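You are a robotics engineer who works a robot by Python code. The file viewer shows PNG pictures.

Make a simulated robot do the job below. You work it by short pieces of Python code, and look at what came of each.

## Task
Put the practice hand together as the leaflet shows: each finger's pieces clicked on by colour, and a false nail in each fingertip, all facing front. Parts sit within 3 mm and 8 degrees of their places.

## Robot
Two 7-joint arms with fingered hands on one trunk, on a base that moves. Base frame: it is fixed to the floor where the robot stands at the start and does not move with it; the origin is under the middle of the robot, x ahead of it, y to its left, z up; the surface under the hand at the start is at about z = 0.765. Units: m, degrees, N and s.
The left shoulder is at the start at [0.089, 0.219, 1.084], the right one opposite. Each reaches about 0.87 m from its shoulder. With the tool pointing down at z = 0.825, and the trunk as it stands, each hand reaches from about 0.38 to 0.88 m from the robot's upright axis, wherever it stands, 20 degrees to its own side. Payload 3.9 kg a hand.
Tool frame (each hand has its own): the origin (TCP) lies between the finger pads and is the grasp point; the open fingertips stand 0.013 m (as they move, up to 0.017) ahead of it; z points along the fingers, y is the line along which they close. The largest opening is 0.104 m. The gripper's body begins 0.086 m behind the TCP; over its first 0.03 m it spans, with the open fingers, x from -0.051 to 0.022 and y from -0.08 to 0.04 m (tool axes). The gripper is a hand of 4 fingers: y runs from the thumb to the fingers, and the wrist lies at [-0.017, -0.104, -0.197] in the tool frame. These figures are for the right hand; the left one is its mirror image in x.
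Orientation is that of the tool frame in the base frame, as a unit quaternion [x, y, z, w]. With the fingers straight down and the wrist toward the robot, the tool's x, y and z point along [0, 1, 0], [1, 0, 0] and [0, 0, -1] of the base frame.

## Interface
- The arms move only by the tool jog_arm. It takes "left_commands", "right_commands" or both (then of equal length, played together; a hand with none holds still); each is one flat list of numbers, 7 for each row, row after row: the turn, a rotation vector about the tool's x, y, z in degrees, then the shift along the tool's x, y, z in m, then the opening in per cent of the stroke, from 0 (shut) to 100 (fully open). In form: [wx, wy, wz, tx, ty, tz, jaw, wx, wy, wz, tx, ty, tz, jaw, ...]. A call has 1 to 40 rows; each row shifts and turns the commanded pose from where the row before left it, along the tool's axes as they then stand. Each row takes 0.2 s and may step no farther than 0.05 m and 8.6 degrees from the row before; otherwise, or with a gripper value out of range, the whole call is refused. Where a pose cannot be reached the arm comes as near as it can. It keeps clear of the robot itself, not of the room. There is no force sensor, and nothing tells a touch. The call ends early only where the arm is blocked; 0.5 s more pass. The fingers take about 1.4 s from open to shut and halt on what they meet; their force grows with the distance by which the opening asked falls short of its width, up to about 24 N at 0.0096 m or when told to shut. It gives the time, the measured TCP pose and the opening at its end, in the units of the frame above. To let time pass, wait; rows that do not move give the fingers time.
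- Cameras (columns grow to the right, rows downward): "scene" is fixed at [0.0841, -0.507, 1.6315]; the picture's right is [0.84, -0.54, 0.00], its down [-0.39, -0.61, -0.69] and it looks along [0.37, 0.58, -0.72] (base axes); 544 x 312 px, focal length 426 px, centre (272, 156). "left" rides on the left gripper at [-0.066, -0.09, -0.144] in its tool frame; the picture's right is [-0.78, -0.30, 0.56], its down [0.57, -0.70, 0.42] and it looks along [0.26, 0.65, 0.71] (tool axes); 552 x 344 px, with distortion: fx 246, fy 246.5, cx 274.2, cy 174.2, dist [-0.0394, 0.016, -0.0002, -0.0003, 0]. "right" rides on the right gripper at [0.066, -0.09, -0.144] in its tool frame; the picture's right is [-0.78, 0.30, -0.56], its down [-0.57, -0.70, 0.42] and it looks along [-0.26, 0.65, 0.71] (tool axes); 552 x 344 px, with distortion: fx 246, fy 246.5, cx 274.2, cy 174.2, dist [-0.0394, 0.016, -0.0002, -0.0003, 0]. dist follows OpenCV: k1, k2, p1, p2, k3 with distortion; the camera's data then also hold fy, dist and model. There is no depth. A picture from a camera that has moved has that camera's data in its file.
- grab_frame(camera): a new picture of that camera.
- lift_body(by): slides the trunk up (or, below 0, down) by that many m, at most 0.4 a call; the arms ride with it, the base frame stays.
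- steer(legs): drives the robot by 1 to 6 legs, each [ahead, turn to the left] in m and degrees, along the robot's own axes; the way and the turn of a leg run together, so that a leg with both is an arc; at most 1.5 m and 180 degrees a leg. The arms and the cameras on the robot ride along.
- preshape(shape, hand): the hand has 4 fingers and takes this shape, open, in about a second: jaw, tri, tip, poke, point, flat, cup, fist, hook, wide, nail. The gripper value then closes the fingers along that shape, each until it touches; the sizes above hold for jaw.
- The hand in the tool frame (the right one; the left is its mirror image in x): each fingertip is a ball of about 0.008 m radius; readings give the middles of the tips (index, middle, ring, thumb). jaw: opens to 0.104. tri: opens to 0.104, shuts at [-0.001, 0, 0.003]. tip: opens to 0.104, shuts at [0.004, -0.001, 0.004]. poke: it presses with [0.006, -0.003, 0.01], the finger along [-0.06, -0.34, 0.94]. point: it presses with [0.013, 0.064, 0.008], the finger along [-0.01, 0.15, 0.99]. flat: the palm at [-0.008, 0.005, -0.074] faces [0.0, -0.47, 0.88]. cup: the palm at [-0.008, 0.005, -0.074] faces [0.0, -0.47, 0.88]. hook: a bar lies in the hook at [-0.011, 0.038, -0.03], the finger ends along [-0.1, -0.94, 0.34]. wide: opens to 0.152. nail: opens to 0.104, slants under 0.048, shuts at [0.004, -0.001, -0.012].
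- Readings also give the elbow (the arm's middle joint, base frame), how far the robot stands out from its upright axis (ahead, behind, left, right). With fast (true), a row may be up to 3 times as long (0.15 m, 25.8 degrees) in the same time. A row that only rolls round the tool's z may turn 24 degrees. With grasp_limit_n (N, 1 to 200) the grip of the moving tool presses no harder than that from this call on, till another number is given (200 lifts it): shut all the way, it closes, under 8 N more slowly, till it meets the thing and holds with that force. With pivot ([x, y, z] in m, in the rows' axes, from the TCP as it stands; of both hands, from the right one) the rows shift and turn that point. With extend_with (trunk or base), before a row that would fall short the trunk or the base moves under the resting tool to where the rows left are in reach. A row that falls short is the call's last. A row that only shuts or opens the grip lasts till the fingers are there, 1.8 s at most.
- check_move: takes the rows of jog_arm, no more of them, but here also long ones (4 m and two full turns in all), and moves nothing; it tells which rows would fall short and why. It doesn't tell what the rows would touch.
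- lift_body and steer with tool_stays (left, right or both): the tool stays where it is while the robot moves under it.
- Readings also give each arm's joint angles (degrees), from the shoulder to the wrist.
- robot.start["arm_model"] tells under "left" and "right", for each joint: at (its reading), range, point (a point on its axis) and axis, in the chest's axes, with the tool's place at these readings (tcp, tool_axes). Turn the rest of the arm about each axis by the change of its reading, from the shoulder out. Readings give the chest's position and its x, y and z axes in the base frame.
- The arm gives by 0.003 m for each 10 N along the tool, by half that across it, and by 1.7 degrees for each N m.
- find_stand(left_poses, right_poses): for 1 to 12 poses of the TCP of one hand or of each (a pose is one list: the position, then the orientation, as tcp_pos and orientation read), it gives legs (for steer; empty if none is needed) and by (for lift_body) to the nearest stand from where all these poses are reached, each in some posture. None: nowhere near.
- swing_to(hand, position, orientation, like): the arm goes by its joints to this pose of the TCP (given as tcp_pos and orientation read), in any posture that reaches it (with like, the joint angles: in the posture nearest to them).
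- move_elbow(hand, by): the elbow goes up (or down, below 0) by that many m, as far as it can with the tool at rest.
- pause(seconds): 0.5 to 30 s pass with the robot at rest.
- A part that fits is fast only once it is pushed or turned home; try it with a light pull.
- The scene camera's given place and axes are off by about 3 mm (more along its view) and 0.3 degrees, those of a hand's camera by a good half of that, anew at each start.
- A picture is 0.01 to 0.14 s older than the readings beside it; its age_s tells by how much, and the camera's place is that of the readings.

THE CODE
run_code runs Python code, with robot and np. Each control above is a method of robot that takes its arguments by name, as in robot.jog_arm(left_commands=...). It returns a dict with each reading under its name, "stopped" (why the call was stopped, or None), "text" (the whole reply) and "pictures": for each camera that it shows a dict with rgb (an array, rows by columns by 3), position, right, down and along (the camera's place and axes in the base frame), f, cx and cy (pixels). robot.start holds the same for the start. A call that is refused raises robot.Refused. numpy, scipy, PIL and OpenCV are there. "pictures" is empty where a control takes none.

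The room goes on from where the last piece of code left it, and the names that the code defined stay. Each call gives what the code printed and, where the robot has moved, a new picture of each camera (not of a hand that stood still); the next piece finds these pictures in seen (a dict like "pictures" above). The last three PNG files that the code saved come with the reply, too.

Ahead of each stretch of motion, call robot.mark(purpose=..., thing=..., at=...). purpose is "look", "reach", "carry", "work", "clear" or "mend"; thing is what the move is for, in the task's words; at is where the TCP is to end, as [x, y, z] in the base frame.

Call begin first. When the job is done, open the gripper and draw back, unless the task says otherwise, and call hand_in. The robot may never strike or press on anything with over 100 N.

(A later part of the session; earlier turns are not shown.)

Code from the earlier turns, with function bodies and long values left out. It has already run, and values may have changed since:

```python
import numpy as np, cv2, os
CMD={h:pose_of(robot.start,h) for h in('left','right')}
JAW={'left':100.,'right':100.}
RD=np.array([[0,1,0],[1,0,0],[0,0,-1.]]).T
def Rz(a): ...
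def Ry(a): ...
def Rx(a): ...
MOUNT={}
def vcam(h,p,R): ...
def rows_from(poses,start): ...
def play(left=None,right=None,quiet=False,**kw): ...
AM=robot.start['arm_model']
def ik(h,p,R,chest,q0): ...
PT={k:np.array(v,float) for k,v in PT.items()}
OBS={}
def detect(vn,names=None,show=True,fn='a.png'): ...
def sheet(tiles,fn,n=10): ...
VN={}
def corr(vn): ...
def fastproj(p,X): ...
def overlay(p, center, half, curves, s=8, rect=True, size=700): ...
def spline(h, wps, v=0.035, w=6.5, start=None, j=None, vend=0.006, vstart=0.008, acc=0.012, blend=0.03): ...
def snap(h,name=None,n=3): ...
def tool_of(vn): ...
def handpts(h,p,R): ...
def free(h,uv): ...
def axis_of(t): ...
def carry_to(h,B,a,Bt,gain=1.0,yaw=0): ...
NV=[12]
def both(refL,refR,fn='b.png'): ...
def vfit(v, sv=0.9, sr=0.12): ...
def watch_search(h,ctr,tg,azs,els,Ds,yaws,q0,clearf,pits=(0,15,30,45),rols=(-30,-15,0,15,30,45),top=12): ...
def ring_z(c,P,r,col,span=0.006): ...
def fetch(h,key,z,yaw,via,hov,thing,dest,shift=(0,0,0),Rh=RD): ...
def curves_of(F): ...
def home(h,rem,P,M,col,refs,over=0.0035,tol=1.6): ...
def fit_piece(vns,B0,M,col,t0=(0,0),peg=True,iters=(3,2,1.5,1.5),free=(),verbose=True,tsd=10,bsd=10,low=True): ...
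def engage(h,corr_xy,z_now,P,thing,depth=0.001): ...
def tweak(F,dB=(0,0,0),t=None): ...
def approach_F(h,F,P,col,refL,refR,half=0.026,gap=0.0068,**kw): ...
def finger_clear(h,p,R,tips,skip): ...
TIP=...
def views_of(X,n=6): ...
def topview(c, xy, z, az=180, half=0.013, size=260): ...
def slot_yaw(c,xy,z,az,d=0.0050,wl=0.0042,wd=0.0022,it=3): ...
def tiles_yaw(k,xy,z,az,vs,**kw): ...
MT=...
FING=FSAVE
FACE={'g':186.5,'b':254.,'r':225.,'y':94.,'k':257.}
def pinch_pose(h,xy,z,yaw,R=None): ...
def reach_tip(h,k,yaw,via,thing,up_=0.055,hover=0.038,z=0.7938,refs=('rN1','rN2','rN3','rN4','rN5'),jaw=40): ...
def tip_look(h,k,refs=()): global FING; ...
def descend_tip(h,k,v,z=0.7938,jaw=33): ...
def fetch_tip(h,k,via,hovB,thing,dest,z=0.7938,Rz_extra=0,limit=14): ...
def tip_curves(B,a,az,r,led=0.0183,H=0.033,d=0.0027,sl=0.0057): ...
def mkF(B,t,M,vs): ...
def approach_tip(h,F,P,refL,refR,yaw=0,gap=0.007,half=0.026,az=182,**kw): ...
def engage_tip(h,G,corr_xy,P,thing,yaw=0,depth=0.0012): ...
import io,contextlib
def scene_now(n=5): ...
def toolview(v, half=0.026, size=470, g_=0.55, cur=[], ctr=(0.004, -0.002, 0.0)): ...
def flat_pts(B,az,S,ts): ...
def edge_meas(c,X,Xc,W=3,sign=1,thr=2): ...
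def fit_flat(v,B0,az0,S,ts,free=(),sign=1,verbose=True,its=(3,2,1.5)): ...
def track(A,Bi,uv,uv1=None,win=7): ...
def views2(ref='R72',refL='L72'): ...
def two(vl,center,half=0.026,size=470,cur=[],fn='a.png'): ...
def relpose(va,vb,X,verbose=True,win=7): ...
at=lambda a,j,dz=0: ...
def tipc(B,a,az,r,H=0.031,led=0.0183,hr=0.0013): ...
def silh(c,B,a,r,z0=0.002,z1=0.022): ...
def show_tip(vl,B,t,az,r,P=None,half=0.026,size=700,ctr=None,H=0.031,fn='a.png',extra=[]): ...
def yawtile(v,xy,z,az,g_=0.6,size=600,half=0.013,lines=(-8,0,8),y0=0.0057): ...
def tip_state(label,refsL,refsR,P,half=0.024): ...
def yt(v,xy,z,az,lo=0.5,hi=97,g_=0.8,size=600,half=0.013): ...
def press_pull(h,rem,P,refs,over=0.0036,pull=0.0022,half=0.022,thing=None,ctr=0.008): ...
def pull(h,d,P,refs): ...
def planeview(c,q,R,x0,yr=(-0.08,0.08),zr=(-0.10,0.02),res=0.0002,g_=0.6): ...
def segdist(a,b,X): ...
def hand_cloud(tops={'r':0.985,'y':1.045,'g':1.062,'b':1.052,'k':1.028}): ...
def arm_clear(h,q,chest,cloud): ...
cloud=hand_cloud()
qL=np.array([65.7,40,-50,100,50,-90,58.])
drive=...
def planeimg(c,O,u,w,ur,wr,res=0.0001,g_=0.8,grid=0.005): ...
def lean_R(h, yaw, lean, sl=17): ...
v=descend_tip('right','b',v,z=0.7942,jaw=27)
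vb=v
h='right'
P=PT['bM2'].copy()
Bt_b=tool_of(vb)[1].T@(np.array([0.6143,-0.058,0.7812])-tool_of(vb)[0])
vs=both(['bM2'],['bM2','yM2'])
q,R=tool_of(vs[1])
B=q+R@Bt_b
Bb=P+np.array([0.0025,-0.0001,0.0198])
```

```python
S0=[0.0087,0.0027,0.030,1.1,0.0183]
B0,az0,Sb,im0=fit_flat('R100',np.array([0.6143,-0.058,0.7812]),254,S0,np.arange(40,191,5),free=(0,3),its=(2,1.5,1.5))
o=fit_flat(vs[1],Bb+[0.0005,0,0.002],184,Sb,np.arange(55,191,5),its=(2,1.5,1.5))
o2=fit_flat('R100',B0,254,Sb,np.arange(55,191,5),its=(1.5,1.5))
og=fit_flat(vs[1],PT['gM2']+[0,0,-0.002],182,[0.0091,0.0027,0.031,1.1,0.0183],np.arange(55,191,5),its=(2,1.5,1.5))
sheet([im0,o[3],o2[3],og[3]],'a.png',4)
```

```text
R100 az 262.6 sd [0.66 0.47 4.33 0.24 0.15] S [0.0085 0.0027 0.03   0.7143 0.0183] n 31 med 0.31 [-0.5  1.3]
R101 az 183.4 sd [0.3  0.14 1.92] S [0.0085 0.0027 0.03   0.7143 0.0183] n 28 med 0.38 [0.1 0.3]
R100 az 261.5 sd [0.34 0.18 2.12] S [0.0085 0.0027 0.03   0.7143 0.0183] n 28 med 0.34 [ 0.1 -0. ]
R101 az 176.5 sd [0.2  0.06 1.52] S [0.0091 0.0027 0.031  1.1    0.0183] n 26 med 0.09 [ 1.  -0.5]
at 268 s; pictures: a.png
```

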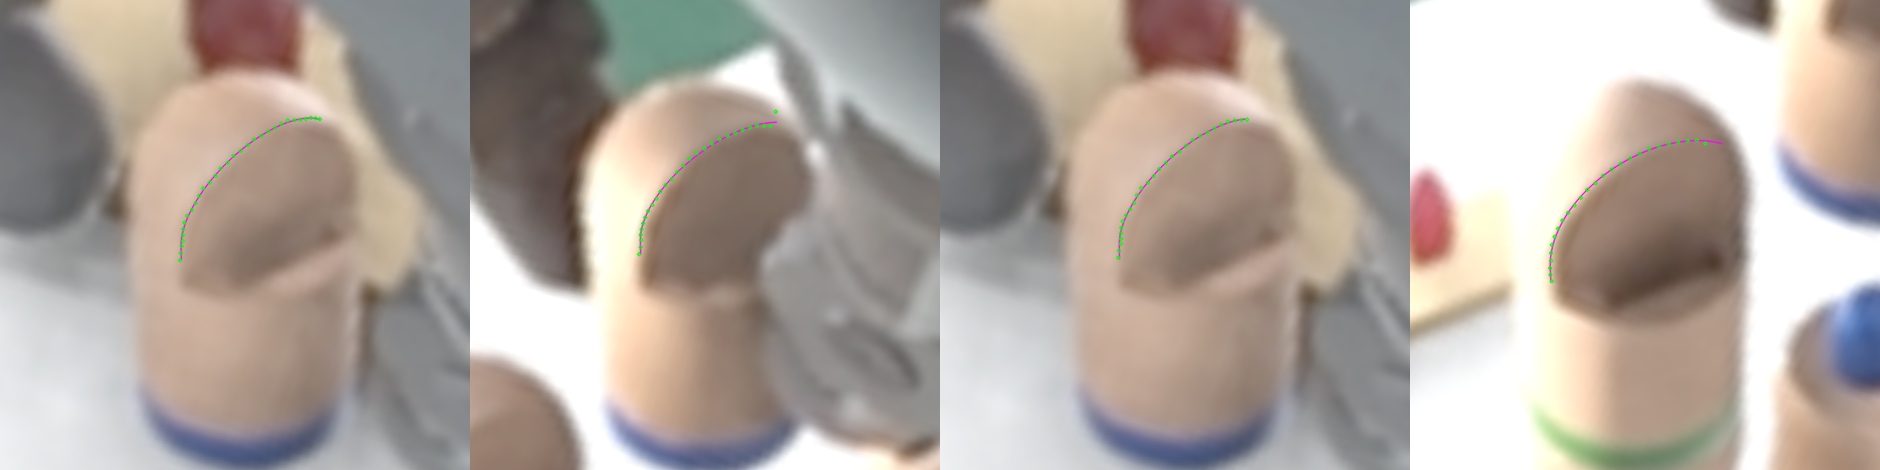

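```python
h='right'; M=dict(MT['b']); Bb=P+np.array([0.0028,-0.0003,0.0200])
p,R=carry_to(h,Bb,axis_of(np.array([0.5,2.2])),P+[0,0,0.0072],yaw=1.5); mid=p.copy(); mid[2]=CMD[h][0][2]-0.005
robot.mark(purpose='carry',thing='blue fingertip',at=(p-[0,0,0.010]).tolist())
r=play(right=spline(h,[(mid,R,0),(p,R,0)],v=0.02,vend=0.004,acc=0.006,blend=0.006)); print(r['right_fingertips'])
REFS=(['bM2'],['yM2','rN1','rN2','rN3']); v0=vs; vs=both([],REFS[1]) if False else both(*REFS)
q,R=tool_of(vs[1]); q0,R0=tool_of(v0[1]); B=q+R@(R0.T@(Bb-q0)); print(q,B-P)
print(finger_clear(h,q-[0,0,0.0105],R,r['right_fingertips'],'b'))
show_tip(vs,B+[0,0,0.0015],(0,0),182,0.0088,P,H=0.030,ctr=P+[0,0,0.012],half=0.024)
```

```text
right pos [0.4303 0.0259 1.0348] err mm [ 2.3 -0.9  0.2] rot err [-0.   0.2  0.3] w 0.0128 q [76.9, 42.1, -71.8, 134.7, 44.5, -103.4, 89.9]
stopped: None clock 269.2
[[0.008, 0.0132, 0.0043], [-0.0109, -0.0027, -0.0583], [-0.0298, -0.0054, -0.0647], [0.0005, -0.0139, 0.002]]
left tcp by camera [0.5723 0.2097 0.9854] err mm [-0.2 -0.3  0.4] rot [-0.15 -0.04 -0.16]
right tcp by camera [0.4304 0.0268 1.0347] err mm [ 2.5 -0.   0.1] rot [0.07 0.09 0.26]
L102 [ 0.07  1.98  0.18 -0.1  -0.    0.05] {'bM2': 0.1}
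R102 [ 1.55  0.75  0.24 -0.02  0.05 -0.01] {'yM2': 0.1, 'rN1': 0.2, 'rN2': 0.1, 'rN3': 0.2}
[0.4307 0.025  1.0354] [0.0007 0.0011 0.0076]
{}
at 269 s; pictures: scene, right, b.png, a.png
```

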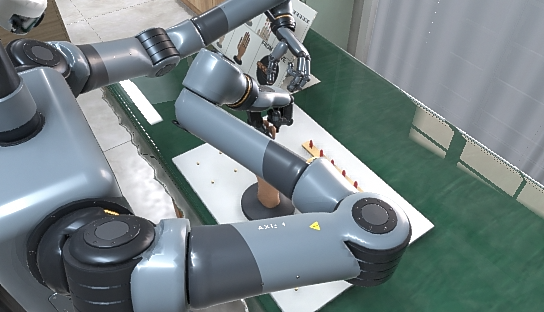

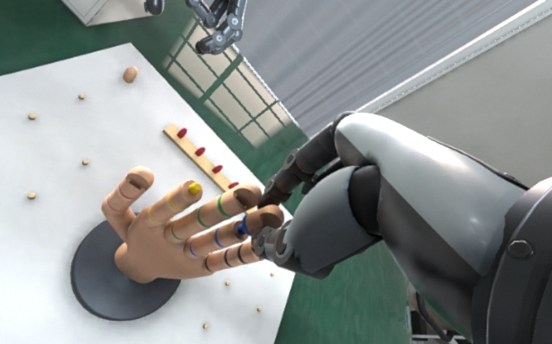

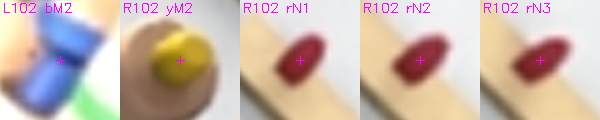

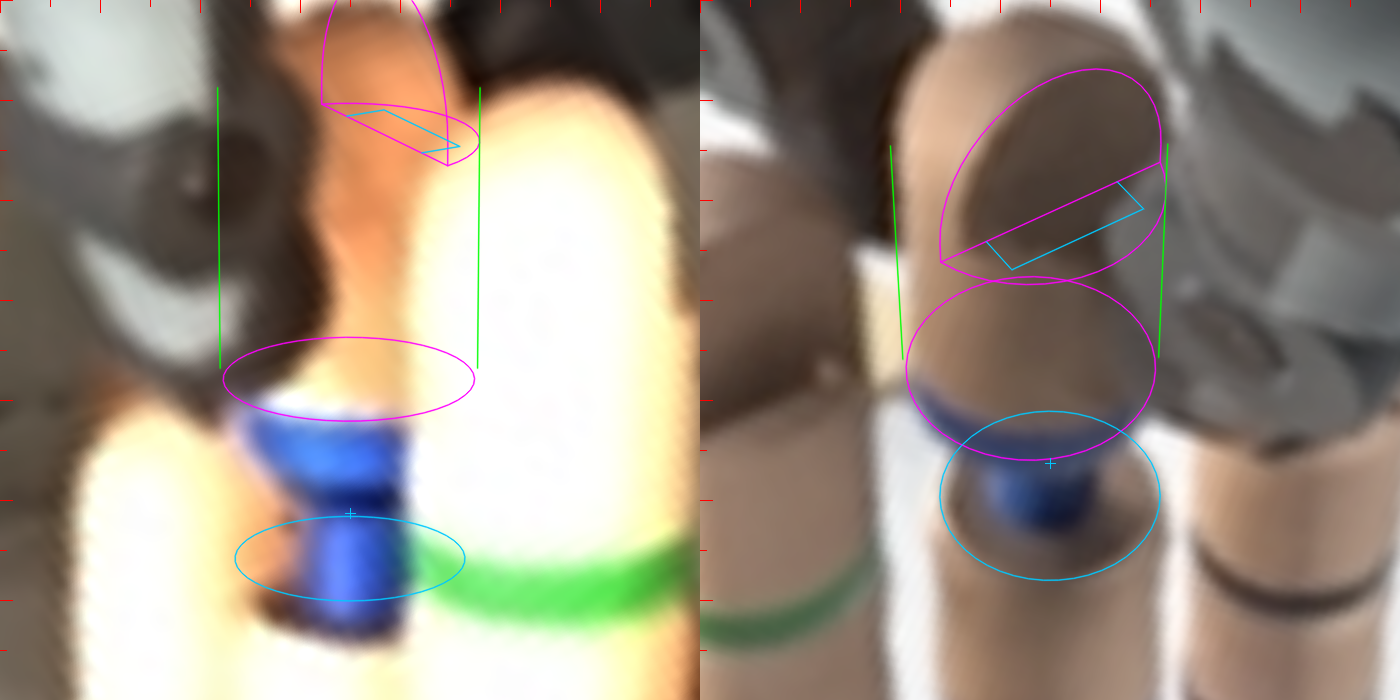

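```python
OBS.pop((vs[0],'bM2'),None); VN[vs[0]]=VN['L101'].copy()
G=mkF(P+np.array([0.0005,0.0009,0.0082]),(0,0),M,vs)
ok=engage_tip(h,G,(-0.0005,-0.0008),P,'blue fingertip',depth=0.0005)
REFS=(['yM2'],['yM2','rN1','rN2','rN3'])
def tip_state(label,refsL,refsR,P=None):
    NV[0]+=1; w=('L%d'%NV[0],'R%d'%NV[0])
    with contextlib.redirect_stdout(io.StringIO()):
        for hh,v,rf in (('left',w[0],refsL),('right',w[1],refsR)):
            snap(hh,v)
            if rf: detect(v,rf); vfit(v)
    print(label,w,[tool_of(x)[0].round(4) for x in w]); return w
REFS=([],['yM2','rN1','rN2','rN3'])
w1=tip_state('engaged',*REFS,P)
two([vs[0],w1[0],vs[1],w1[1]],P+[0,0,0.008],half=0.022)
sheet([yt(w1[1],P,P[2]+0.0195,182)],'b.png',1)
```

```text
right pos [0.4299 0.0253 1.027 ] err mm [ 2.4 -0.7  0.1] rot err [-0.1 -0.1  0.3] w 0.0129 q [76.3, 42.0, -72.9, 134.7, 43.1, -102.9, 90.2]
stopped: None clock 270.6
give mm -0.3 before 0.1
engaged ('L103', 'R103') [array([0.5722, 0.2096, 0.9854]), array([0.4307, 0.0243, 1.0268])]
at 271 s; pictures: scene, right, a.png, b.png
```

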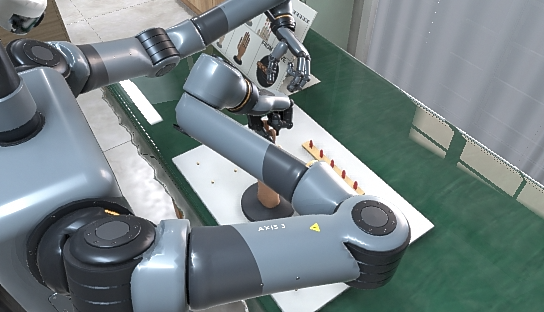

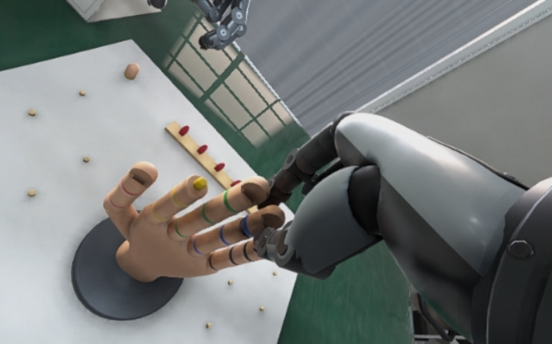

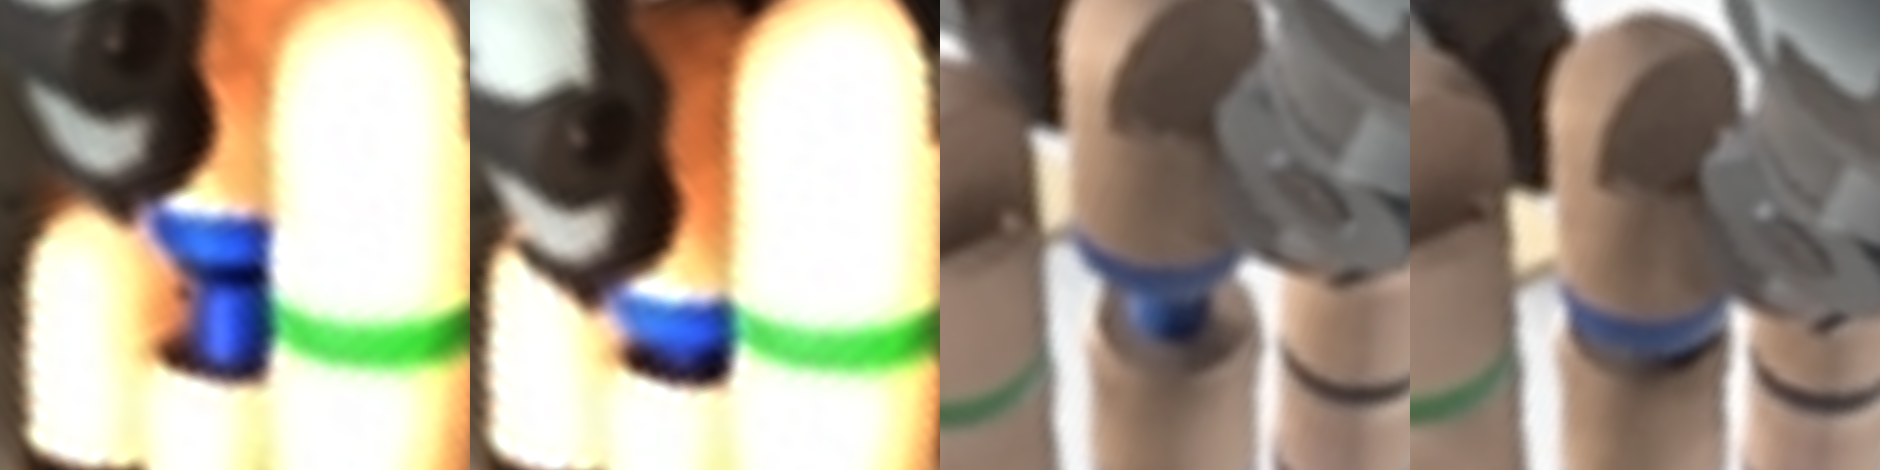

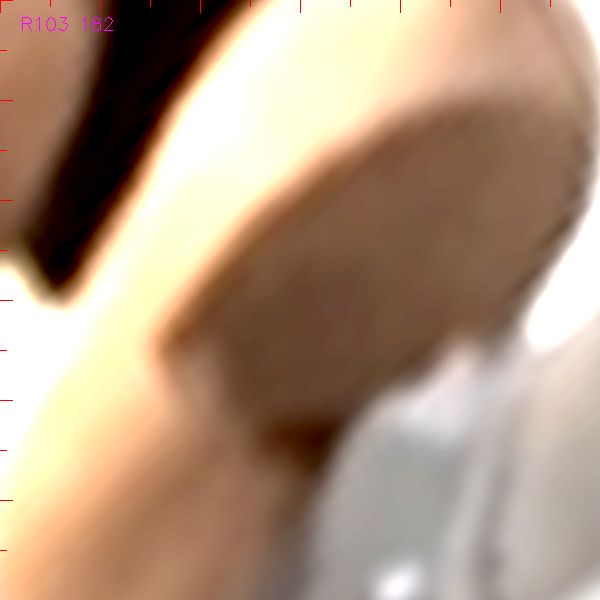

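```python
ims=[]
for v,X in (('R99',np.array([0.6143,-0.058,0.7812])),('R100',np.array([0.6143,-0.058,0.7812])),(w1[1],P+[0,0,0.0015]),(w1[1],PT['kM2']-[0,0,0.0005])):
    c=dict(corr(v)); d=c['position']-X; print(v,'az_c',np.degrees(np.arctan2(d[1],d[0]))%360,'el',np.degrees(np.arctan2(d[2]-0.02,np.hypot(*d[:2]))))
    im=overlay(c,X+[0,0,0.020],0.013,[],size=470).astype(float); lo,hi=np.percentile(im,[1,90]); im=(255*np.clip((im-lo)/(hi-lo),0,1)**0.8).astype(np.uint8).copy()
    for t_ in range(0,470,50): cv2.line(im,(t_,0),(t_,6 if t_%100 else 12),(255,0,0),1)
    ims.append(im)
sheet(ims,'a.png',4)
Sx=[0.0087,0.0027,0.029,1.0,0.0183]
o=fit_flat(w1[1],P+[0,0,0.002],184,Sx,np.arange(10,191,5),its=(2,1.5,1.5))
o2=fit_flat('R100',np.array([0.6143,-0.058,0.7812]),254,Sx,np.arange(10,191,5),its=(2,1.5,1.5))
o3=fit_flat('R99',np.array([0.6143,-0.058,0.7812]),254,Sx,np.arange(10,191,5),its=(2,1.5,1.5))
sheet([o[3],o2[3],o3[3]],'b.png',3)
```

```text
R99 az_c 218.82396099847568 el 51.76129232032753
R100 az_c 218.51055343836 el 42.191021916173504
R103 az_c 149.21980012320344 el 42.95030050181297
R103 az_c 141.01121691283316 el 45.383827081619714
R103 az 188.8 sd [0.07 0.08 0.74] S [0.0087 0.0027 0.029  1.     0.0183] n 35 med 0.68 [ 0.4 -1. ]
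R100 az 255.9 sd [0.06 0.04 0.6 ] S [0.0087 0.0027 0.029  1.     0.0183] n 37 med 0.45 [ 0.4 -0.1]
R99 az 255.7 sd [0.08 0.06 0.67] S [0.0087 0.0027 0.029  1.     0.0183] n 37 med 0.5 [-0.2 -0. ]
at 271 s; pictures: a.png, b.png
```

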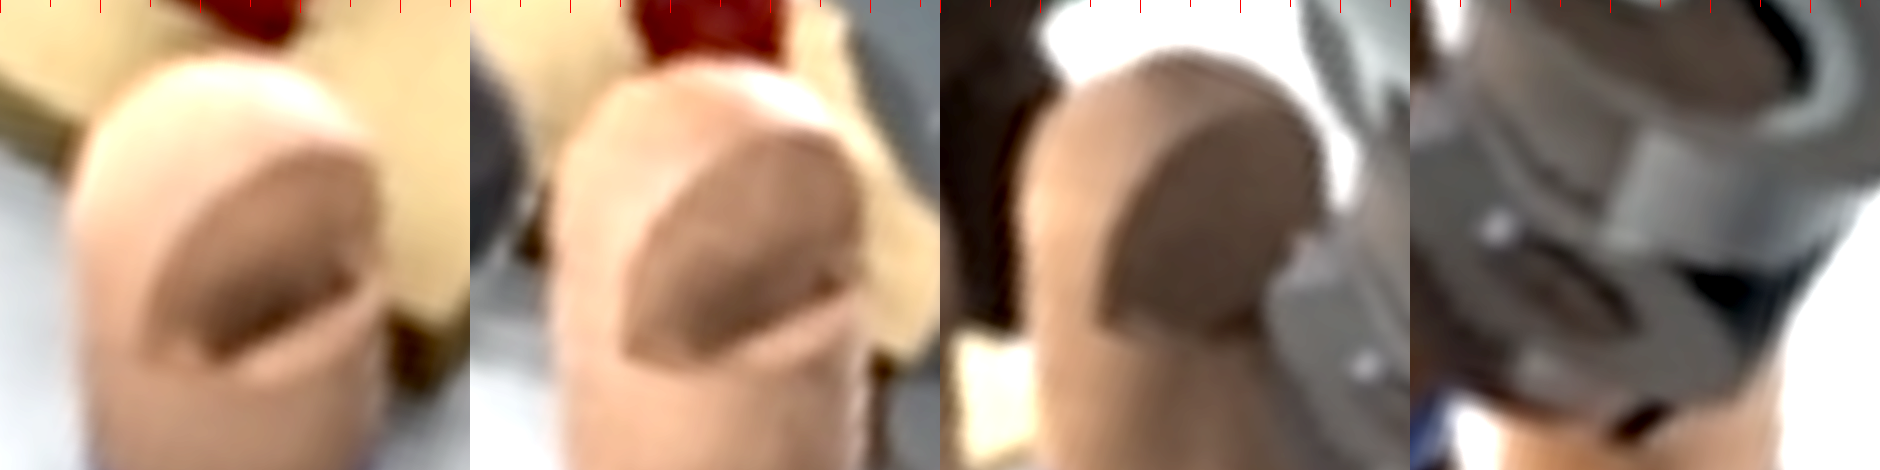

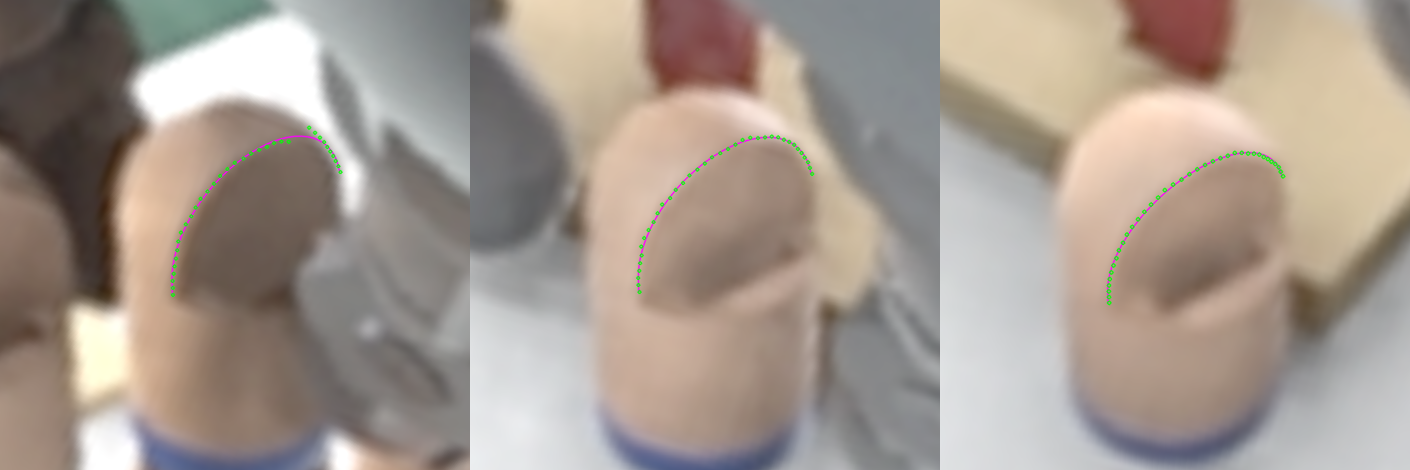

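```python
h='right'; p,R=CMD[h]; q,Rq=tool_of(w1[1]); ax=p+(np.r_[P[:2],q[2]]-q); Q=Rz(-4.5)
robot.mark(purpose='work',thing='blue fingertip',at=(p-[0,0,0.004]).tolist())
r=play(right=[(ax+Q@(p-ax)-[0,0,0.001],Q@R,0)],quiet=True)
wa,p2=press_pull(h,0.0025,P,REFS)
give=tool_of(wa[1])[0][2]-p2[2]; print('give',give)
if 0.002<give<0.0055:
    wb=pull(h,give+0.0024,P,REFS); two([wa[0],wb[0],wa[1],wb[1]],P+[0,0,0.008],half=0.022)
else: two([w1[0],wa[0],w1[1],wa[1]],P+[0,0,0.008],half=0.022)
o=fit_flat('R%d'%NV[0],P+[0,0,-0.001],184,Sx,np.arange(10,191,5),its=(2,1.5,1.5)); sheet([o[3]],'b.png',1)
```

```text
right pos [0.4292 0.024  1.0225] err mm [ 2.2 -1.9  2.7] rot err [ 0.1 -0.1  0.2] w 0.0125 q [77.8, 40.6, -75.0, 133.5, 44.0, -105.0, 95.6]
stopped: None clock 272.1
[[0.0074, 0.013, 0.0035], [-0.0109, -0.0027, -0.0583], [-0.0298, -0.0054, -0.0647], [-0.0002, -0.0137, 0.0017]]
pressed ('L104', 'R104') [array([0.5714, 0.2086, 0.9873]), array([0.4297, 0.0247, 1.0232])]
give 0.003399687405744478
right pos [0.4298 0.0242 1.0233] err mm [ 2.8 -1.7 -2.3] rot err [0.  0.2 0.3] w 0.0126 q [77.9, 40.6, -74.7, 133.7, 44.5, -105.3, 95.5]
stopped: None clock 273.0
pulled ('L105', 'R105') [array([0.5724, 0.2095, 0.9852]), array([0.4291, 0.0246, 1.0239])]
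R105 az 181.1 sd [0.07 0.05 0.63] S [0.0087 0.0027 0.029  1.     0.0183] n 36 med 0.41 [0.1 0.5]
at 273 s; pictures: scene, right, a.png, b.png
```

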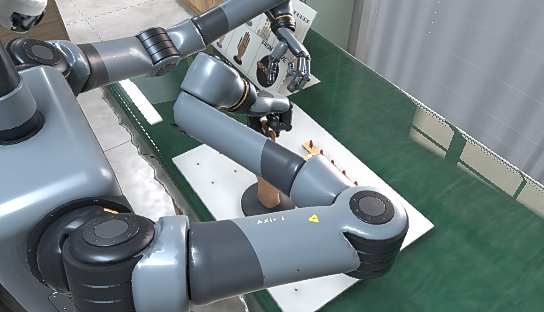

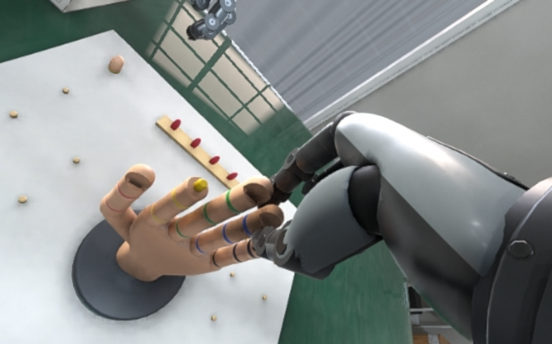

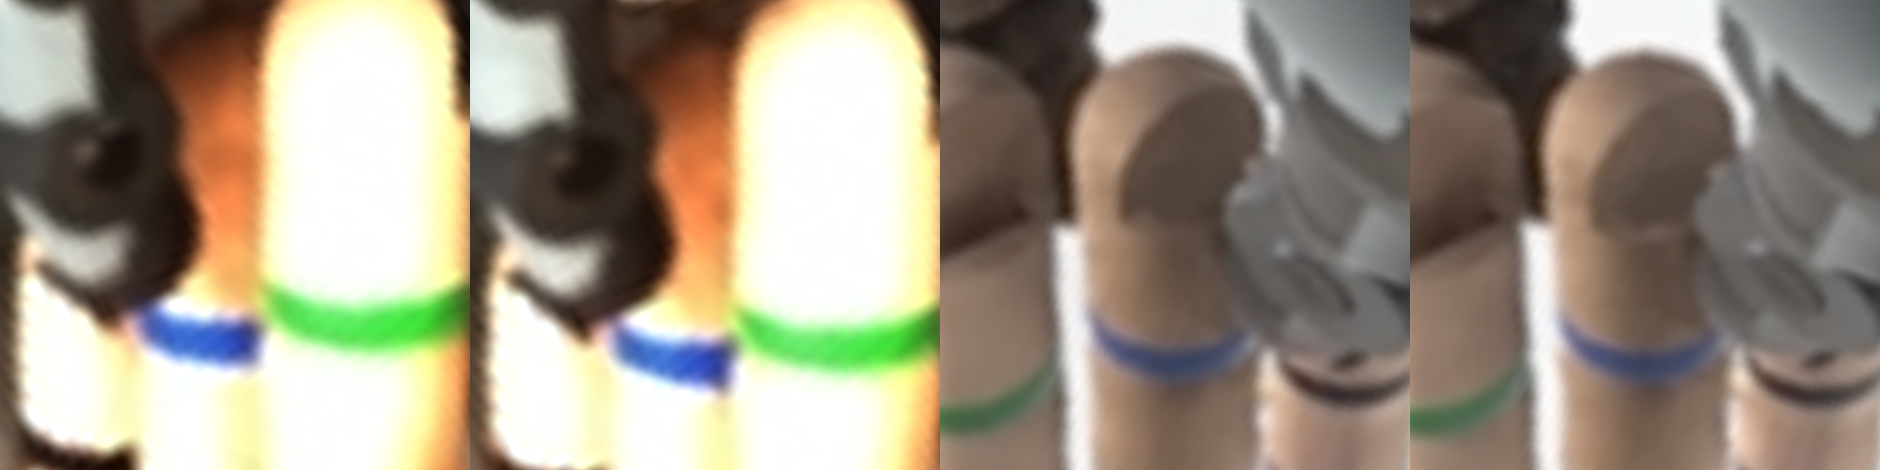

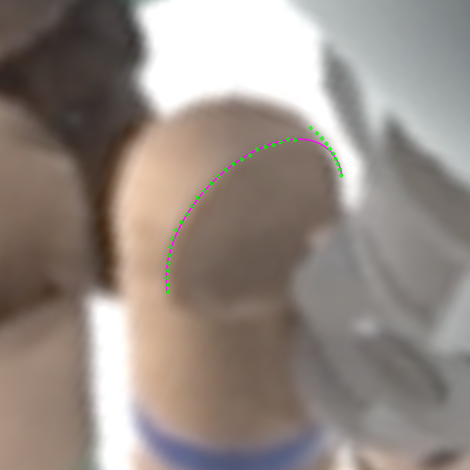

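```python
FING['b']=(np.array([0.4289,0.0294]),0.0093,1.036)
POL=[('twist',(0.426,0.1097,0.952),15,4),('ypick',(0.6405,0.2688,0.797),-78,13),('yplace',(0.427,0.0777,1.04),10,13),('yplace2',(0.427,0.0777,1.015),10,13),('n1',(0.63,0.139,0.815),20,0),('n2',(0.6316,0.094,0.815),20,0),('nr',(0.422,0.1097,0.98),20,0),('ny',(0.423,0.0777,1.065),20,0)]
for bx,cz in ((-0.07,1.19),(-0.08,1.19),(-0.09,1.16),(-0.1,1.14)):
    ch=np.array([bx,0,cz]); out=[]
    for nm,p,yaw,ln in POL:
        q,e,m=ik('left',np.array(p),lean_R('left',yaw,ln),ch,qL); cl,el=arm_clear('left',q,ch,cloud); rg=np.array(AM['left']['range']); j=np.argmin(np.minimum(q-rg[:,0],rg[:,1]-q))+1
        out.append(f"{nm}:{'X%.0f'%e if e>1.5 else 'm%.0f/j%d'%(m,j)},e{q[3]:.0f},c{cl*1000:.0f}")
    print(bx,cz,' '.join(out))
ims=[]
for v in ('R92','R93','R99','R101','R105','L94'):
    c=dict(corr(v)); B=np.r_[TIP['y'],0.7812]
    ims.append(overlay(c,B+[0,0,0.014],0.03,tipc(B,np.array([0,0,1.]),FACE['y'],MT['y']['r'],0.031)[3:],size=310))
sheet(ims,'a.png',6)
```

```text
-0.07 1.19 twist:m8/j4,e136,c-21 ypick:m39/j4,e41,c191 yplace:m9/j4,e135,c31 yplace2:m10/j4,e134,c8 n1:m46/j6,e76,c17 n2:m45/j6,e72,c-4 nr:m6/j4,e138,c1 ny:m8/j4,e136,c60
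-0.08 1.19 twist:m10/j4,e134,c-21 ypick:m27/j4,e29,c176 yplace:m11/j4,e133,c31 yplace2:m12/j4,e132,c8 n1:m48/j6,e73,c15 n2:m47/j6,e69,c-6 nr:m8/j4,e136,c1 ny:m10/j4,e134,c60
-0.09 1.16 twist:m11/j4,e133,c-21 ypick:m27/j4,e29,c175 yplace:m13/j4,e131,c31 yplace2:m13/j4,e131,c8 n1:m46/j6,e74,c15 n2:m46/j6,e70,c-7 nr:m9/j4,e135,c1 ny:m12/j4,e132,c60
-0.1 1.14 twist:m12/j4,e132,c-21 ypick:m19/j4,e21,c167 yplace:m16/j4,e128,c31 yplace2:m15/j4,e129,c8 n1:m46/j6,e73,c14 n2:m45/j6,e68,c-10 nr:m10/j4,e134,c1 ny:m15/j4,e129,c60
at 273 s; pictures: a.png
```

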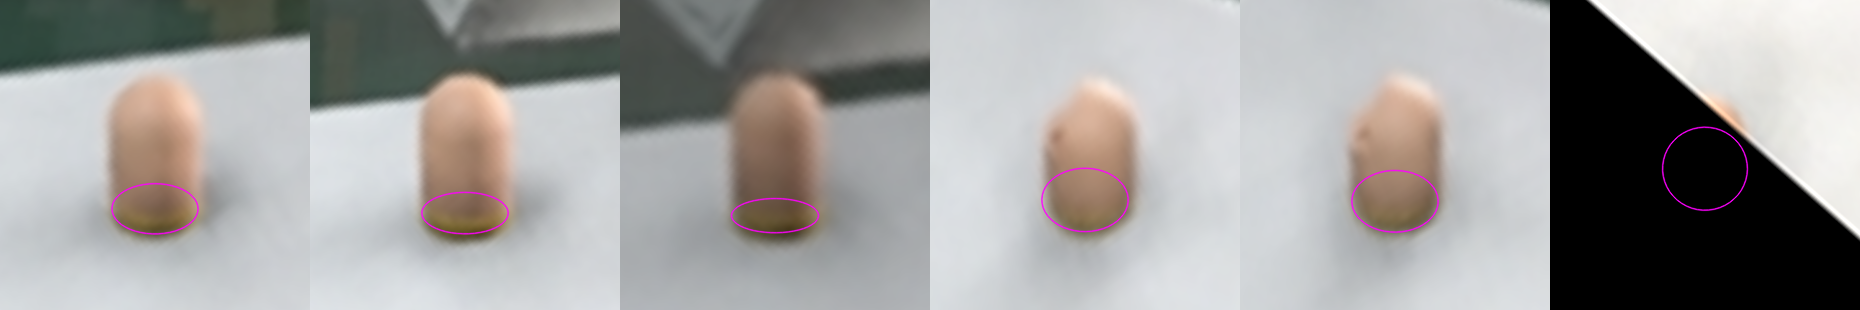

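```python
CH=np.array([-0.075,0,1.19])
obst=[cloud]
for nm,p,yaw,ln in POL[4:6]:
    for dz in (0,0.06,0.12,0.18):
        obst.append(handpts('left',np.array(p)+[0,0,dz],lean_R('left',yaw,-10)))
for nm,p,yaw,ln in POL[6:]: obst.append(handpts('left',np.array(p),lean_R('left',yaw,-10)))
obst=np.vstack(obst)
clearf=lambda hp:np.min(np.linalg.norm(hp[:,None]-obst[None],axis=2))-0.025
tg=np.array([[0.424,0.1097,0.95],[0.424,0.0777,1.02],[0.424,0.0777,1.06]])
res=watch_search('right',tg[1],tg,(115,122,130,138),(12,20,28),(0.22,0.26,0.30),(60,75,90,105),np.array([55,30,-30,60,95,-90,-25.]),clearf,pits=(0,15,30,45),rols=(0,15,30,45),top=0)
res.sort(key=lambda t:(-t[1],t[3],-t[0]))
for o in [x for x in res if x[0]>=10][:25]: print(*o)
```

```text
at 273 s; pictures: none, as the robot has not moved
```

```python
print(len(res))
res=watch_search('right',tg[1],tg,(108,115,122,130),(12,22,32),(0.22,0.27,0.32),(45,60,75,90),np.array([55,30,-30,60,95,-90,-25.]),lambda hp:clearf(hp)+0.015,pits=(0,15,30,45),rols=(-15,0,15,30,45),top=0)
print(len(res)); res.sort(key=lambda t:(-t[1],t[3],-t[0]))
for o in [x for x in res if x[0]>=4][:30]: print(*o)
```

```text
0
29
35 122 32 0.32 45 0 45 [ 0.592 -0.05   1.041] 0.053 [ 69. 223.] [ 66.  33. -32.  56. 105. -80.  -3.]
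30 122 32 0.32 75 15 15 [ 0.626 -0.036  1.062] 0.045 [ 59. 107.] [ 80.  24. -31.  35. 102. -85. -49.]
40 115 32 0.32 45 15 45 [ 0.588 -0.041  1.069] 0.042 [ 76. 248.] [ 57.  32. -20.  68. 103. -75.  -8.]
36 115 22 0.32 60 30 30 [ 0.615 -0.048  1.048] 0.046 [ 41. 167.] [ 61.  26. -15.  53. 104. -79. -39.]
34 115 22 0.32 60 15 30 [ 0.6   -0.073  1.011] 0.042 [ 65. 115.] [ 63.  32. -28.  53. 105. -81. -32.]
33 115 12 0.32 60 30 30 [ 0.622 -0.063  0.995] 0.056 [ 35. 107.] [ 62.  23. -12.  41. 102. -82. -49.]
25 115 32 0.32 90 45 15 [0.565 0.006 1.143] 0.041 [ 95. 247.] [ 68.  23. -12.  51. 116. -90. -54.]
23 115 12 0.32 60 0 45 [ 0.554 -0.1    0.938] 0.046 [98. 69.] [ 65.  28. -36.  38. 109. -92. -29.]
15 115 22 0.32 75 0 45 [ 0.519 -0.09   0.991] 0.045 [196.  94.] [  71.   31.  -45.   42.  120. -100.  -32.]
4 115 22 0.32 90 0 45 [ 0.494 -0.101  0.991] 0.041 [258.  77.] [  77.   27.  -53.   34.  124. -111.  -43.]
45 108 22 0.32 75 30 0 [ 0.618 -0.077  1.06 ] 0.043 [50. 60.] [ 54.  35. -19.  74.  99. -70. -49.]
42 108 32 0.32 60 15 15 [ 0.594 -0.083  1.062] 0.044 [ 53. 107.] [ 59.  41. -28.  78.  97. -73. -23.]
40 108 12 0.32 45 30 45 [ 0.589 -0.073  1.003] 0.054 [ 53. 172.] [ 46.  26.  -8.  64. 104. -75. -30.]
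40 108 22 0.32 45 15 45 [ 0.565 -0.077  1.02 ] 0.04 [ 86. 182.] [ 48.  35. -19.  74. 105. -75. -11.]
40 108 32 0.32 45 0 30 [ 0.561 -0.106  1.032] 0.058 [ 62. 129.] [ 57.  48. -35.  81. 100. -75.   0.]
39 108 12 0.32 45 15 45 [ 0.57  -0.092  0.966] 0.057 [ 59. 131.] [ 46.  33. -18.  67. 104. -76. -19.]
39 108 12 0.32 45 45 45 [ 0.601 -0.062  1.045] 0.053 [ 35. 214.] [ 47.  21.   1.  62. 107. -76. -41.]
38 108 22 0.32 45 0 45 [ 0.54  -0.102  0.991] 0.056 [ 93. 138.] [ 51.  43. -30.  75. 108. -77.  -2.]
36 108 32 0.32 90 45 0 [ 0.574 -0.015  1.151] 0.042 [ 54. 211.] [ 58.  28.  -9.  72. 110. -79. -52.]
29 108 32 0.32 75 0 15 [ 0.557 -0.1    1.033] 0.042 [163.  54.] [ 67.  43. -41.  72. 104. -86. -31.]
28 108 22 0.32 60 0 45 [ 0.513 -0.099  0.991] 0.06 [162. 106.] [ 57.  42. -36.  68. 116. -87. -14.]
28 108 32 0.32 60 0 45 [ 0.505 -0.075  1.041] 0.041 [184. 150.] [ 59.  43. -34.  74. 116. -87.  -6.]
27 108 12 0.32 75 15 30 [ 0.539 -0.093  0.957] 0.048 [182.  60.] [ 59.  35. -34.  56. 114. -88. -45.]
27 108 22 0.32 75 15 30 [ 0.534 -0.077  1.011] 0.04 [183. 111.] [ 61.  38. -34.  63. 116. -88. -37.]
24 108 32 0.32 75 0 30 [ 0.517 -0.09   1.032] 0.043 [200.  98.] [ 67.  42. -41.  69. 114. -91. -25.]
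20 108 22 0.32 75 0 45 [ 0.486 -0.103  0.991] 0.05 [225.  85.] [ 64.  41. -46.  62. 125. -95. -26.]
20 108 32 0.32 75 0 45 [ 0.478 -0.079  1.041] 0.04 [238. 130.] [ 65.  42. -42.  68. 125. -95. -17.]
19 108 12 0.32 75 15 45 [ 0.5   -0.085  0.966] 0.042 [217. 100.] [ 59.  33. -34.  53. 122. -96. -38.]
18 108 12 0.32 90 15 30 [ 0.506 -0.092  0.957] 0.043 [253.  70.] [ 64.  34. -43.  52. 122. -97. -54.]
at 273 s; pictures: none, as the robot has not moved
```

```python
obst2=np.vstack([obst,handpts('left',np.array([0.426,0.1097,0.952]),lean_R('left',15,0))]+[[0.428+0.055*np.cos(a),0.05+0.055*np.sin(a),0.795] for a in np.arange(0,6.3,0.5)])
clearf=lambda hp:np.min(np.linalg.norm(hp[:,None]-obst2[None],axis=2))-0.02
res=watch_search('right',tg[1],tg,(55,62,70),(8,15,22),(0.19,0.23,0.27),(0,15,30,45,60,75),np.array([50,30,-70,120,60,-80,40.]),clearf,pits=(-15,0,15,30,45),rols=(-15,0,15,30,45),top=0)
print(len(res)); res.sort(key=lambda t:(t[3],-t[0]))
for o in [x for x in res if x[0]>=12][:40]: print(*o)
```

```text
158
24 62 8 0.19 15 15 45 [ 0.442 -0.003  0.926] 0.041 [144.  90.] [ 30.  61. -60. 120.  19. -16.  87.]
19 70 22 0.19 15 0 45 [ 0.436 -0.011  0.943] 0.047 [131. 120.] [ 25.  53. -41. 125.  55. -43.  61.]
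14 55 22 0.19 15 15 30 [ 0.443 -0.019  0.962] 0.042 [150. 110.] [ 23.  53. -44. 130.  28. -45.  65.]
14 62 22 0.19 0 0 45 [ 0.431 -0.023  0.943] 0.044 [ 98. 135.] [ 15.  47. -38. 130.  30. -50.  80.]
23 70 8 0.23 30 30 30 [ 0.474 -0.045  0.96 ] 0.042 [136.  97.] [ 32.  67. -54. 121.  46.  -9.  45.]
22 62 8 0.23 30 45 15 [ 0.481 -0.059  1.005] 0.045 [108. 116.] [ 15.  58. -40. 122.  -6. -11.  70.]
22 70 8 0.23 15 15 45 [ 0.453 -0.051  0.932] 0.046 [99. 98.] [ 25.  66. -51. 122.  42. -15.  65.]
22 70 15 0.23 15 30 30 [ 0.496 -0.076  0.988] 0.044 [ 37. 125.] [ 23.  65. -45. 122.  14. -19.  76.]
21 62 8 0.23 15 30 30 [ 0.465 -0.068  0.96 ] 0.052 [93. 90.] [ 20.  66. -49. 123.  -7. -17.  93.]
21 62 8 0.23 45 45 0 [ 0.481 -0.053  1.014] 0.051 [135. 104.] [ 21.  62. -44. 123.  -5. -11.  63.]
21 70 22 0.23 45 15 15 [ 0.46  -0.051  0.979] 0.04 [181.  76.] [ 28.  52. -31. 123.  67. -54.  13.]
20 70 22 0.23 15 30 30 [ 0.499 -0.068  1.015] 0.04 [ 41. 167.] [ 28.  66. -46. 124.  16. -22.  78.]
19 55 8 0.23 0 30 45 [ 0.446 -0.054  0.968] 0.04 [102. 145.] [  5.  52. -39. 125. -17. -19.  99.]
19 62 15 0.23 15 30 30 [ 0.467 -0.064  0.988] 0.046 [ 93. 129.] [ 24.  69. -50. 125.  -3. -19.  94.]
19 70 15 0.23 15 15 45 [ 0.455 -0.045  0.959] 0.043 [114. 134.] [ 28.  68. -51. 125.  43. -16.  69.]
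19 70 22 0.23 30 15 30 [ 0.454 -0.046  0.977] 0.051 [150. 110.] [ 23.  52. -29. 125.  64. -47.  29.]
18 55 8 0.23 15 30 30 [ 0.441 -0.054  0.96 ] 0.048 [136.  97.] [ 19.  67. -51. 126. -13. -19.  99.]
18 62 15 0.23 45 45 0 [ 0.483 -0.048  1.041] 0.042 [114. 134.] [ 24.  64. -43. 126.   4. -14.  58.]
16 70 22 0.23 15 15 30 [ 0.471 -0.075  0.977] 0.054 [ 65. 115.] [ 17.  51. -28. 128.  44. -48.  48.]
15 55 8 0.23 0 15 45 [ 0.419 -0.054  0.932] 0.048 [99. 98.] [ 10.  62. -47. 129.  -3. -26. 102.]
15 55 8 0.23 45 45 -15 [ 0.471 -0.074  1.029] 0.061 [119.  76.] [ 20.  67. -45. 129. -26. -25.  77.]
15 55 15 0.23 15 30 30 [ 0.444 -0.049  0.988] 0.049 [134. 132.] [ 23.  69. -51. 129.  -7. -22.  97.]
15 62 15 0.23 0 15 45 [ 0.445 -0.063  0.959] 0.05 [ 74. 145.] [ 14.  63. -44. 129.   8. -27.  97.]
15 62 15 0.23 30 30 15 [ 0.468 -0.063  0.989] 0.046 [127.  91.] [ 28.  69. -49. 129.  19. -23.  63.]
15 70 22 0.23 15 0 45 [ 0.424 -0.046  0.958] 0.041 [131. 120.] [ 17.  53. -29. 129.  61. -49.  54.]
14 62 15 0.23 45 30 0 [ 0.472 -0.059  1.   ] 0.047 [159.  76.] [ 34.  71. -51. 130.  27. -25.  45.]
14 62 22 0.23 15 15 45 [ 0.431 -0.025  0.986] 0.043 [166. 157.] [ 31.  71. -55. 130.  29. -18.  85.]
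14 62 22 0.23 30 30 15 [ 0.472 -0.056  1.016] 0.041 [118. 126.] [ 29.  68. -45. 130.  27. -28.  57.]
13 55 22 0.23 15 30 30 [ 0.449 -0.042  1.015] 0.04 [132. 167.] [ 29.  71. -53. 131.  -3. -25.  97.]
13 62 22 0.23 45 30 0 [ 0.477 -0.051  1.026] 0.043 [142. 106.] [ 31.  65. -42. 131.  37. -33.  35.]
12 55 15 0.23 0 15 45 [ 0.422 -0.049  0.959] 0.049 [114. 134.] [ 14.  65. -48. 132.   0. -29. 104.]
12 62 22 0.23 0 15 45 [ 0.449 -0.055  0.986] 0.042 [ 92. 180.] [ 17.  63. -43. 132.  13. -31.  95.]
29 70 8 0.27 15 45 45 [ 0.481 -0.077  1.016] 0.054 [ 94. 190.] [ 12.  57. -36. 115.   4.   8.  77.]
27 70 8 0.27 30 45 45 [ 0.451 -0.041  1.016] 0.041 [176. 193.] [ 32.  70. -59. 117.  31.  21.  62.]
23 70 8 0.27 15 30 45 [ 0.465 -0.081  0.974] 0.066 [102. 145.] [ 17.  68. -44. 121.  30.  -1.  67.]
23 70 8 0.27 45 45 15 [ 0.474 -0.069  1.011] 0.055 [146. 131.] [ 30.  74. -53. 121.  32.   7.  45.]
23 70 15 0.27 15 45 45 [ 0.483 -0.07   1.049] 0.047 [ 91. 228.] [ 15.  61. -35. 121.  24.   2.  63.]
23 70 15 0.27 30 45 30 [ 0.479 -0.067  1.042] 0.055 [112. 188.] [ 23.  69. -43. 121.  18.   5.  66.]
22 70 8 0.27 30 45 30 [ 0.477 -0.073  1.01 ] 0.062 [120. 153.] [ 22.  69. -45. 122.  38.   5.  44.]
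22 70 8 0.27 45 45 0 [ 0.496 -0.103  1.019] 0.069 [92. 77.] [ 17.  68. -38. 122.  12.  -5.  51.]
at 273 s; pictures: none, as the robot has not moved
```

```python
def hand_spheres(h,op=0.022):
    s=1 if h=='right' else -1; e=op-0.009
    caps=[((0.008,op,0.004),(0.009,op+0.007,-0.008),0.008),((0.009,op+0.007,-0.008),(0.010,0.026+0.8*e,-0.032),0.009),((0.010,0.026+0.8*e,-0.032),(0.011,0.03,-0.078),0.011),
          ((0,-op,0.003),(0,-op-0.011,-0.016),0.009),((0,-op-0.011,-0.016),(0,-0.036-0.5*e,-0.046),0.011),((0,-0.036-0.5*e,-0.046),(0,-0.03,-0.09),0.016)]
    for x in (-0.011,-0.031): caps+=[((x,-0.003,-0.046),(x,-0.002,-0.029),0.008),((x,-0.002,-0.029),(x,0.025,-0.032),0.009),((x,0.025,-0.032),(x,0.03,-0.078),0.011)]
    for x in (0.008,-0.014,-0.036): caps+=[((x,0.025,-0.082),(x,-0.05,-0.122),0.016)]
    caps+=[((-0.015,-0.055,-0.13),(-0.017,-0.104,-0.197),0.042),((0.066,-0.09,-0.144),(0.075,-0.11,-0.165),0.024)]
    P=[];r=[]
    for a,b,rr in caps:
        a=np.array(a)*[s,1,1]; b=np.array(b)*[s,1,1]; n=max(2,int(np.linalg.norm(b-a)/0.004))
        for t in np.linspace(0,1,n): P.append(a+(b-a)*t); r.append(rr)
    return np.array(P),np.array(r)
def fing_spheres(skip=()):
    P=[];r=[]
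    for k,(xy,rr,zt) in FING.items():
        if k in skip: continue
        for z in np.arange(zt-rr+(0.008 if k=='y' and zt<1.0 else 0),0.82,-0.004): P.append([*xy,z]); r.append(rr)
    for X in NAILS_ON.values():
        for dz in np.arange(0.004,0.025,0.003): P.append(X+[0,0,dz]); r.append(0.005)
    return np.array(P),np.array(r)
NAILS_ON={}
def hclear(h,p,R,op=0.022,skip=(),other=None):
    P,r=hand_spheres(h,op); P=p+P@R.T; Q,s=fing_spheres(skip) if other is None else other
    D=np.linalg.norm(P[:,None]-Q[None],axis=2)-r[:,None]-s[None]; return D.min()
def other_hand(h,p,R,op=0.022):
    P,r=hand_spheres(h,op); return p+P@R.T,r
az,el,D=65,16,0.24
cp=tg[1]-D*np.array([np.cos(np.radians(az))*np.cos(np.radians(el)),np.sin(np.radians(az))*np.cos(np.radians(el)),-np.sin(np.radians(el))])
for yaw,pit,rol in ((30,15,30),(35,15,20),(25,15,25),(35,20,25)):
    R=Rz(yaw)@Ry(-pit)@Rx(rol)@RD; p=cp-R@MOUNT['right'][0]; c=vcam('right',p,R); uv=fastproj(c,np.vstack([tg,[[0.424,0.1097,0.99]]]))
    q,e,m=ik('right',p,R,CH,np.array([30,50,-40,120,60,-50,30.]))
    print(yaw,pit,rol,p.round(3),uv.round().tolist(),[free('right',x) for x in uv],round(hclear('right',p,R),3),q.round(),round(m),[round(hclear('right',p,R,other=other_hand('left',np.array(pp),lean_R('left',yw,-10))),3) for _,pp,yw,_ in POL])
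```

```text
30 15 30 [ 0.43  -0.055  0.957] [[162.0, 138.0], [172.0, 81.0], [170.0, 28.0], [159.0, 102.0]] [np.True_, np.True_, np.True_, np.True_] 0.028 [ 14.  50. -26. 129.  62. -49.  26.] 15 [np.float64(0.128), np.float64(0.334), np.float64(0.108), np.float64(0.1), np.float64(0.109), np.float64(0.08), np.float64(0.128), np.float64(0.121)]
35 15 20 [ 0.439 -0.069  0.957] [[154.0, 110.0], [173.0, 53.0], [179.0, -2.0], [156.0, 73.0]] [np.True_, np.True_, np.False_, np.True_] 0.042 [ 17.  50. -26. 129.  58. -53.  22.] 15 [np.float64(0.129), np.float64(0.339), np.float64(0.114), np.float64(0.11), np.float64(0.111), np.float64(0.08), np.float64(0.132), np.float64(0.127)]
25 15 25 [ 0.442 -0.076  0.956] [[121.0, 123.0], [132.0, 61.0], [128.0, 2.0], [117.0, 84.0]] [np.True_, np.True_, np.False_, np.True_] 0.054 [ 12.  47. -24. 130.  50. -53.  31.] 14 [np.float64(0.129), np.float64(0.344), np.float64(0.129), np.float64(0.123), np.float64(0.119), np.float64(0.085), np.float64(0.132), np.float64(0.142)]
35 20 25 [ 0.44  -0.051  0.968] [[162.0, 144.0], [180.0, 90.0], [184.0, 40.0], [164.0, 109.0]] [np.True_, np.True_, np.True_, np.True_] 0.027 [ 17.  51. -27. 128.  63. -45.  20.] 16 [np.float64(0.125), np.float64(0.329), np.float64(0.099), np.float64(0.092), np.float64(0.101), np.float64(0.074), np.float64(0.125), np.float64(0.11)]
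at 273 s; pictures: none, as the robot has not moved
```

```python
WR_R=Rz(28)@Ry(-20)@Rx(27)@RD; WR_p=cp+[0,-0.010,0]-WR_R@MOUNT['right'][0]; print(WR_p,[round(hclear('right',WR_p+[d,0,0],WR_R),3) for d in (0,0.02,0.04,0.055)],fastproj(vcam('right',WR_p,WR_R),tg).round())
h='right'; p,R=CMD[h]; dB=0.055
pathR=[(p,R,20)]+spline(h,[(p+[0,-0.002,0.042],R,26),(np.array([0.46,-0.06,1.06]),Rz(15)@Ry(-10)@Rx(10)@RD,26),(WR_p+[dB,0,0],WR_R,26)],start=(p,R),j=20,vstart=0.004,acc=0.008,blend=0.02)
RL=lean_R('left',15,0); gL,_=pinch_pose('left',PT['rL2'],0.9368+0.0125,0,RL)
pathL=[(CMD['left'][0],CMD['left'][1],32)]*2+spline('left',[(gL+[dB+0.005,0.02,0.085],RL,32)],j=32)
n=max(len(pathR),len(pathL)); A=pathR+[pathR[-1]]*(n-len(pathR)); Bq=pathL+[pathL[-1]]*(n-len(pathL))
print(n,[round(hclear('right',a[0],a[1],op=0.018,skip=('b',) if i<4 else ())*1000) for i,a in enumerate(A)])
print([round(hclear('left',b[0],b[1],op=0.03)*1000) for b in Bq],[round(hclear('left',Bq[-1][0]-[d,0,0],RL,op=0.03)*1000) for d in (0.02,0.04,0.055)])
print([round(hclear('right',a[0],a[1],other=other_hand('left',b[0],b[1],0.03))*1000) for a,b in zip(A,Bq)])
print(robot.check_move(right_commands=rows_from(A,CMD['right']),left_commands=rows_from(Bq,CMD['left']))['text'][:500])
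print('twist pose clear',hclear('left',gL,RL,op=0.025,skip=('r',)))
```

```text
[ 0.4459 -0.0705  0.9682] [np.float64(0.049), np.float64(0.061), np.float64(0.075), np.float64(0.082)] [[132. 144.]
 [145.  87.]
 [144.  36.]]
21 [8, 8, 8, 11, 22, 29, 43, 56, 65, 63, 67, 72, 75, 78, 79, 81, 82, 82, 82, 82, 82]
[152, 152, 150, 148, 145, 140, 131, 121, 112, 103, 95, 87, 81, 75, 68, 61, 57, 54, 53, 51, 50] [44, 44, 48]
[174, 176, 178, 181, 184, 187, 194, 203, 206, 197, 190, 186, 183, 182, 180, 179, 179, 174, 170, 166, 163]
every row is in reach
left fingertips at the last pose, as now bent (base frame): [[0.517, 0.133, 1.034], [0.512, 0.152, 1.034], [0.473, 0.161, 1.092], [0.458, 0.126, 1.035]]
right fingertips at the last pose, as now bent (base frame): [[0.509, -0.058, 0.973], [0.503, -0.113, 1.012], [0.512, -0.13, 1.008], [0.491, -0.077, 0.962]]
twist pose clear 0.02046813840071953
at 273 s; pictures: scene
```

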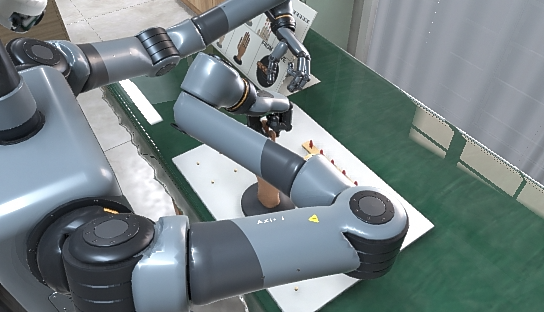

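```python
robot.mark(purpose='clear',thing='blue fingertip',at=WR_p.tolist())
r=robot.preshape(shape='tip',hand='left'); JAW['left']=100
pathL=[(CMD['left'][0],CMD['left'][1],100)]+spline('left',[(gL+[dB+0.005,0.02,0.085],RL,32)],j=90)
pathL=[(a,b,max(32,100-9*i)) for i,(a,b,_) in enumerate(pathL)]
r=play(right=pathR,left=pathL)
robot.mark(purpose='mend',thing='red fingertip',at=gL.tolist())
b0=np.array(r['robot x, y, heading']); r=drive(-dB); b1=np.array(r['robot x, y, heading']); print(b1-b0,r['chest axes'])
```

```text
left pos [0.487  0.1331 1.0382] err mm [ 0.4 -1.3  0.9] rot err [-0.3 -0.2 -0. ] w 0.0327 q [42.7, 50.1, -38.4, 134.8, 36.2, -110.2, 79.3]
right pos [ 0.5018 -0.072   0.9682] err mm [ 0.9 -1.5 -0. ] rot err [-0.   0.3  0. ] w 0.0278 q [17.3, 59.9, -30.6, 129.3, 58.0, -36.9, 32.3]
stopped: None clock 279.1
None [-0.0742, -0.0006, 0.3] [-0.0739, -0.0004, 1.1886] [0.4333, 0.1346, 1.0375] [0.449, -0.0705, 0.967]
[-0.0508 -0.001   0.3   ] [[1.0, -0.0001, -0.0016], [0.0001, 1.0, 0.0], [0.0016, 0.0, 1.0]]
at 281 s; pictures: scene, right, left
```

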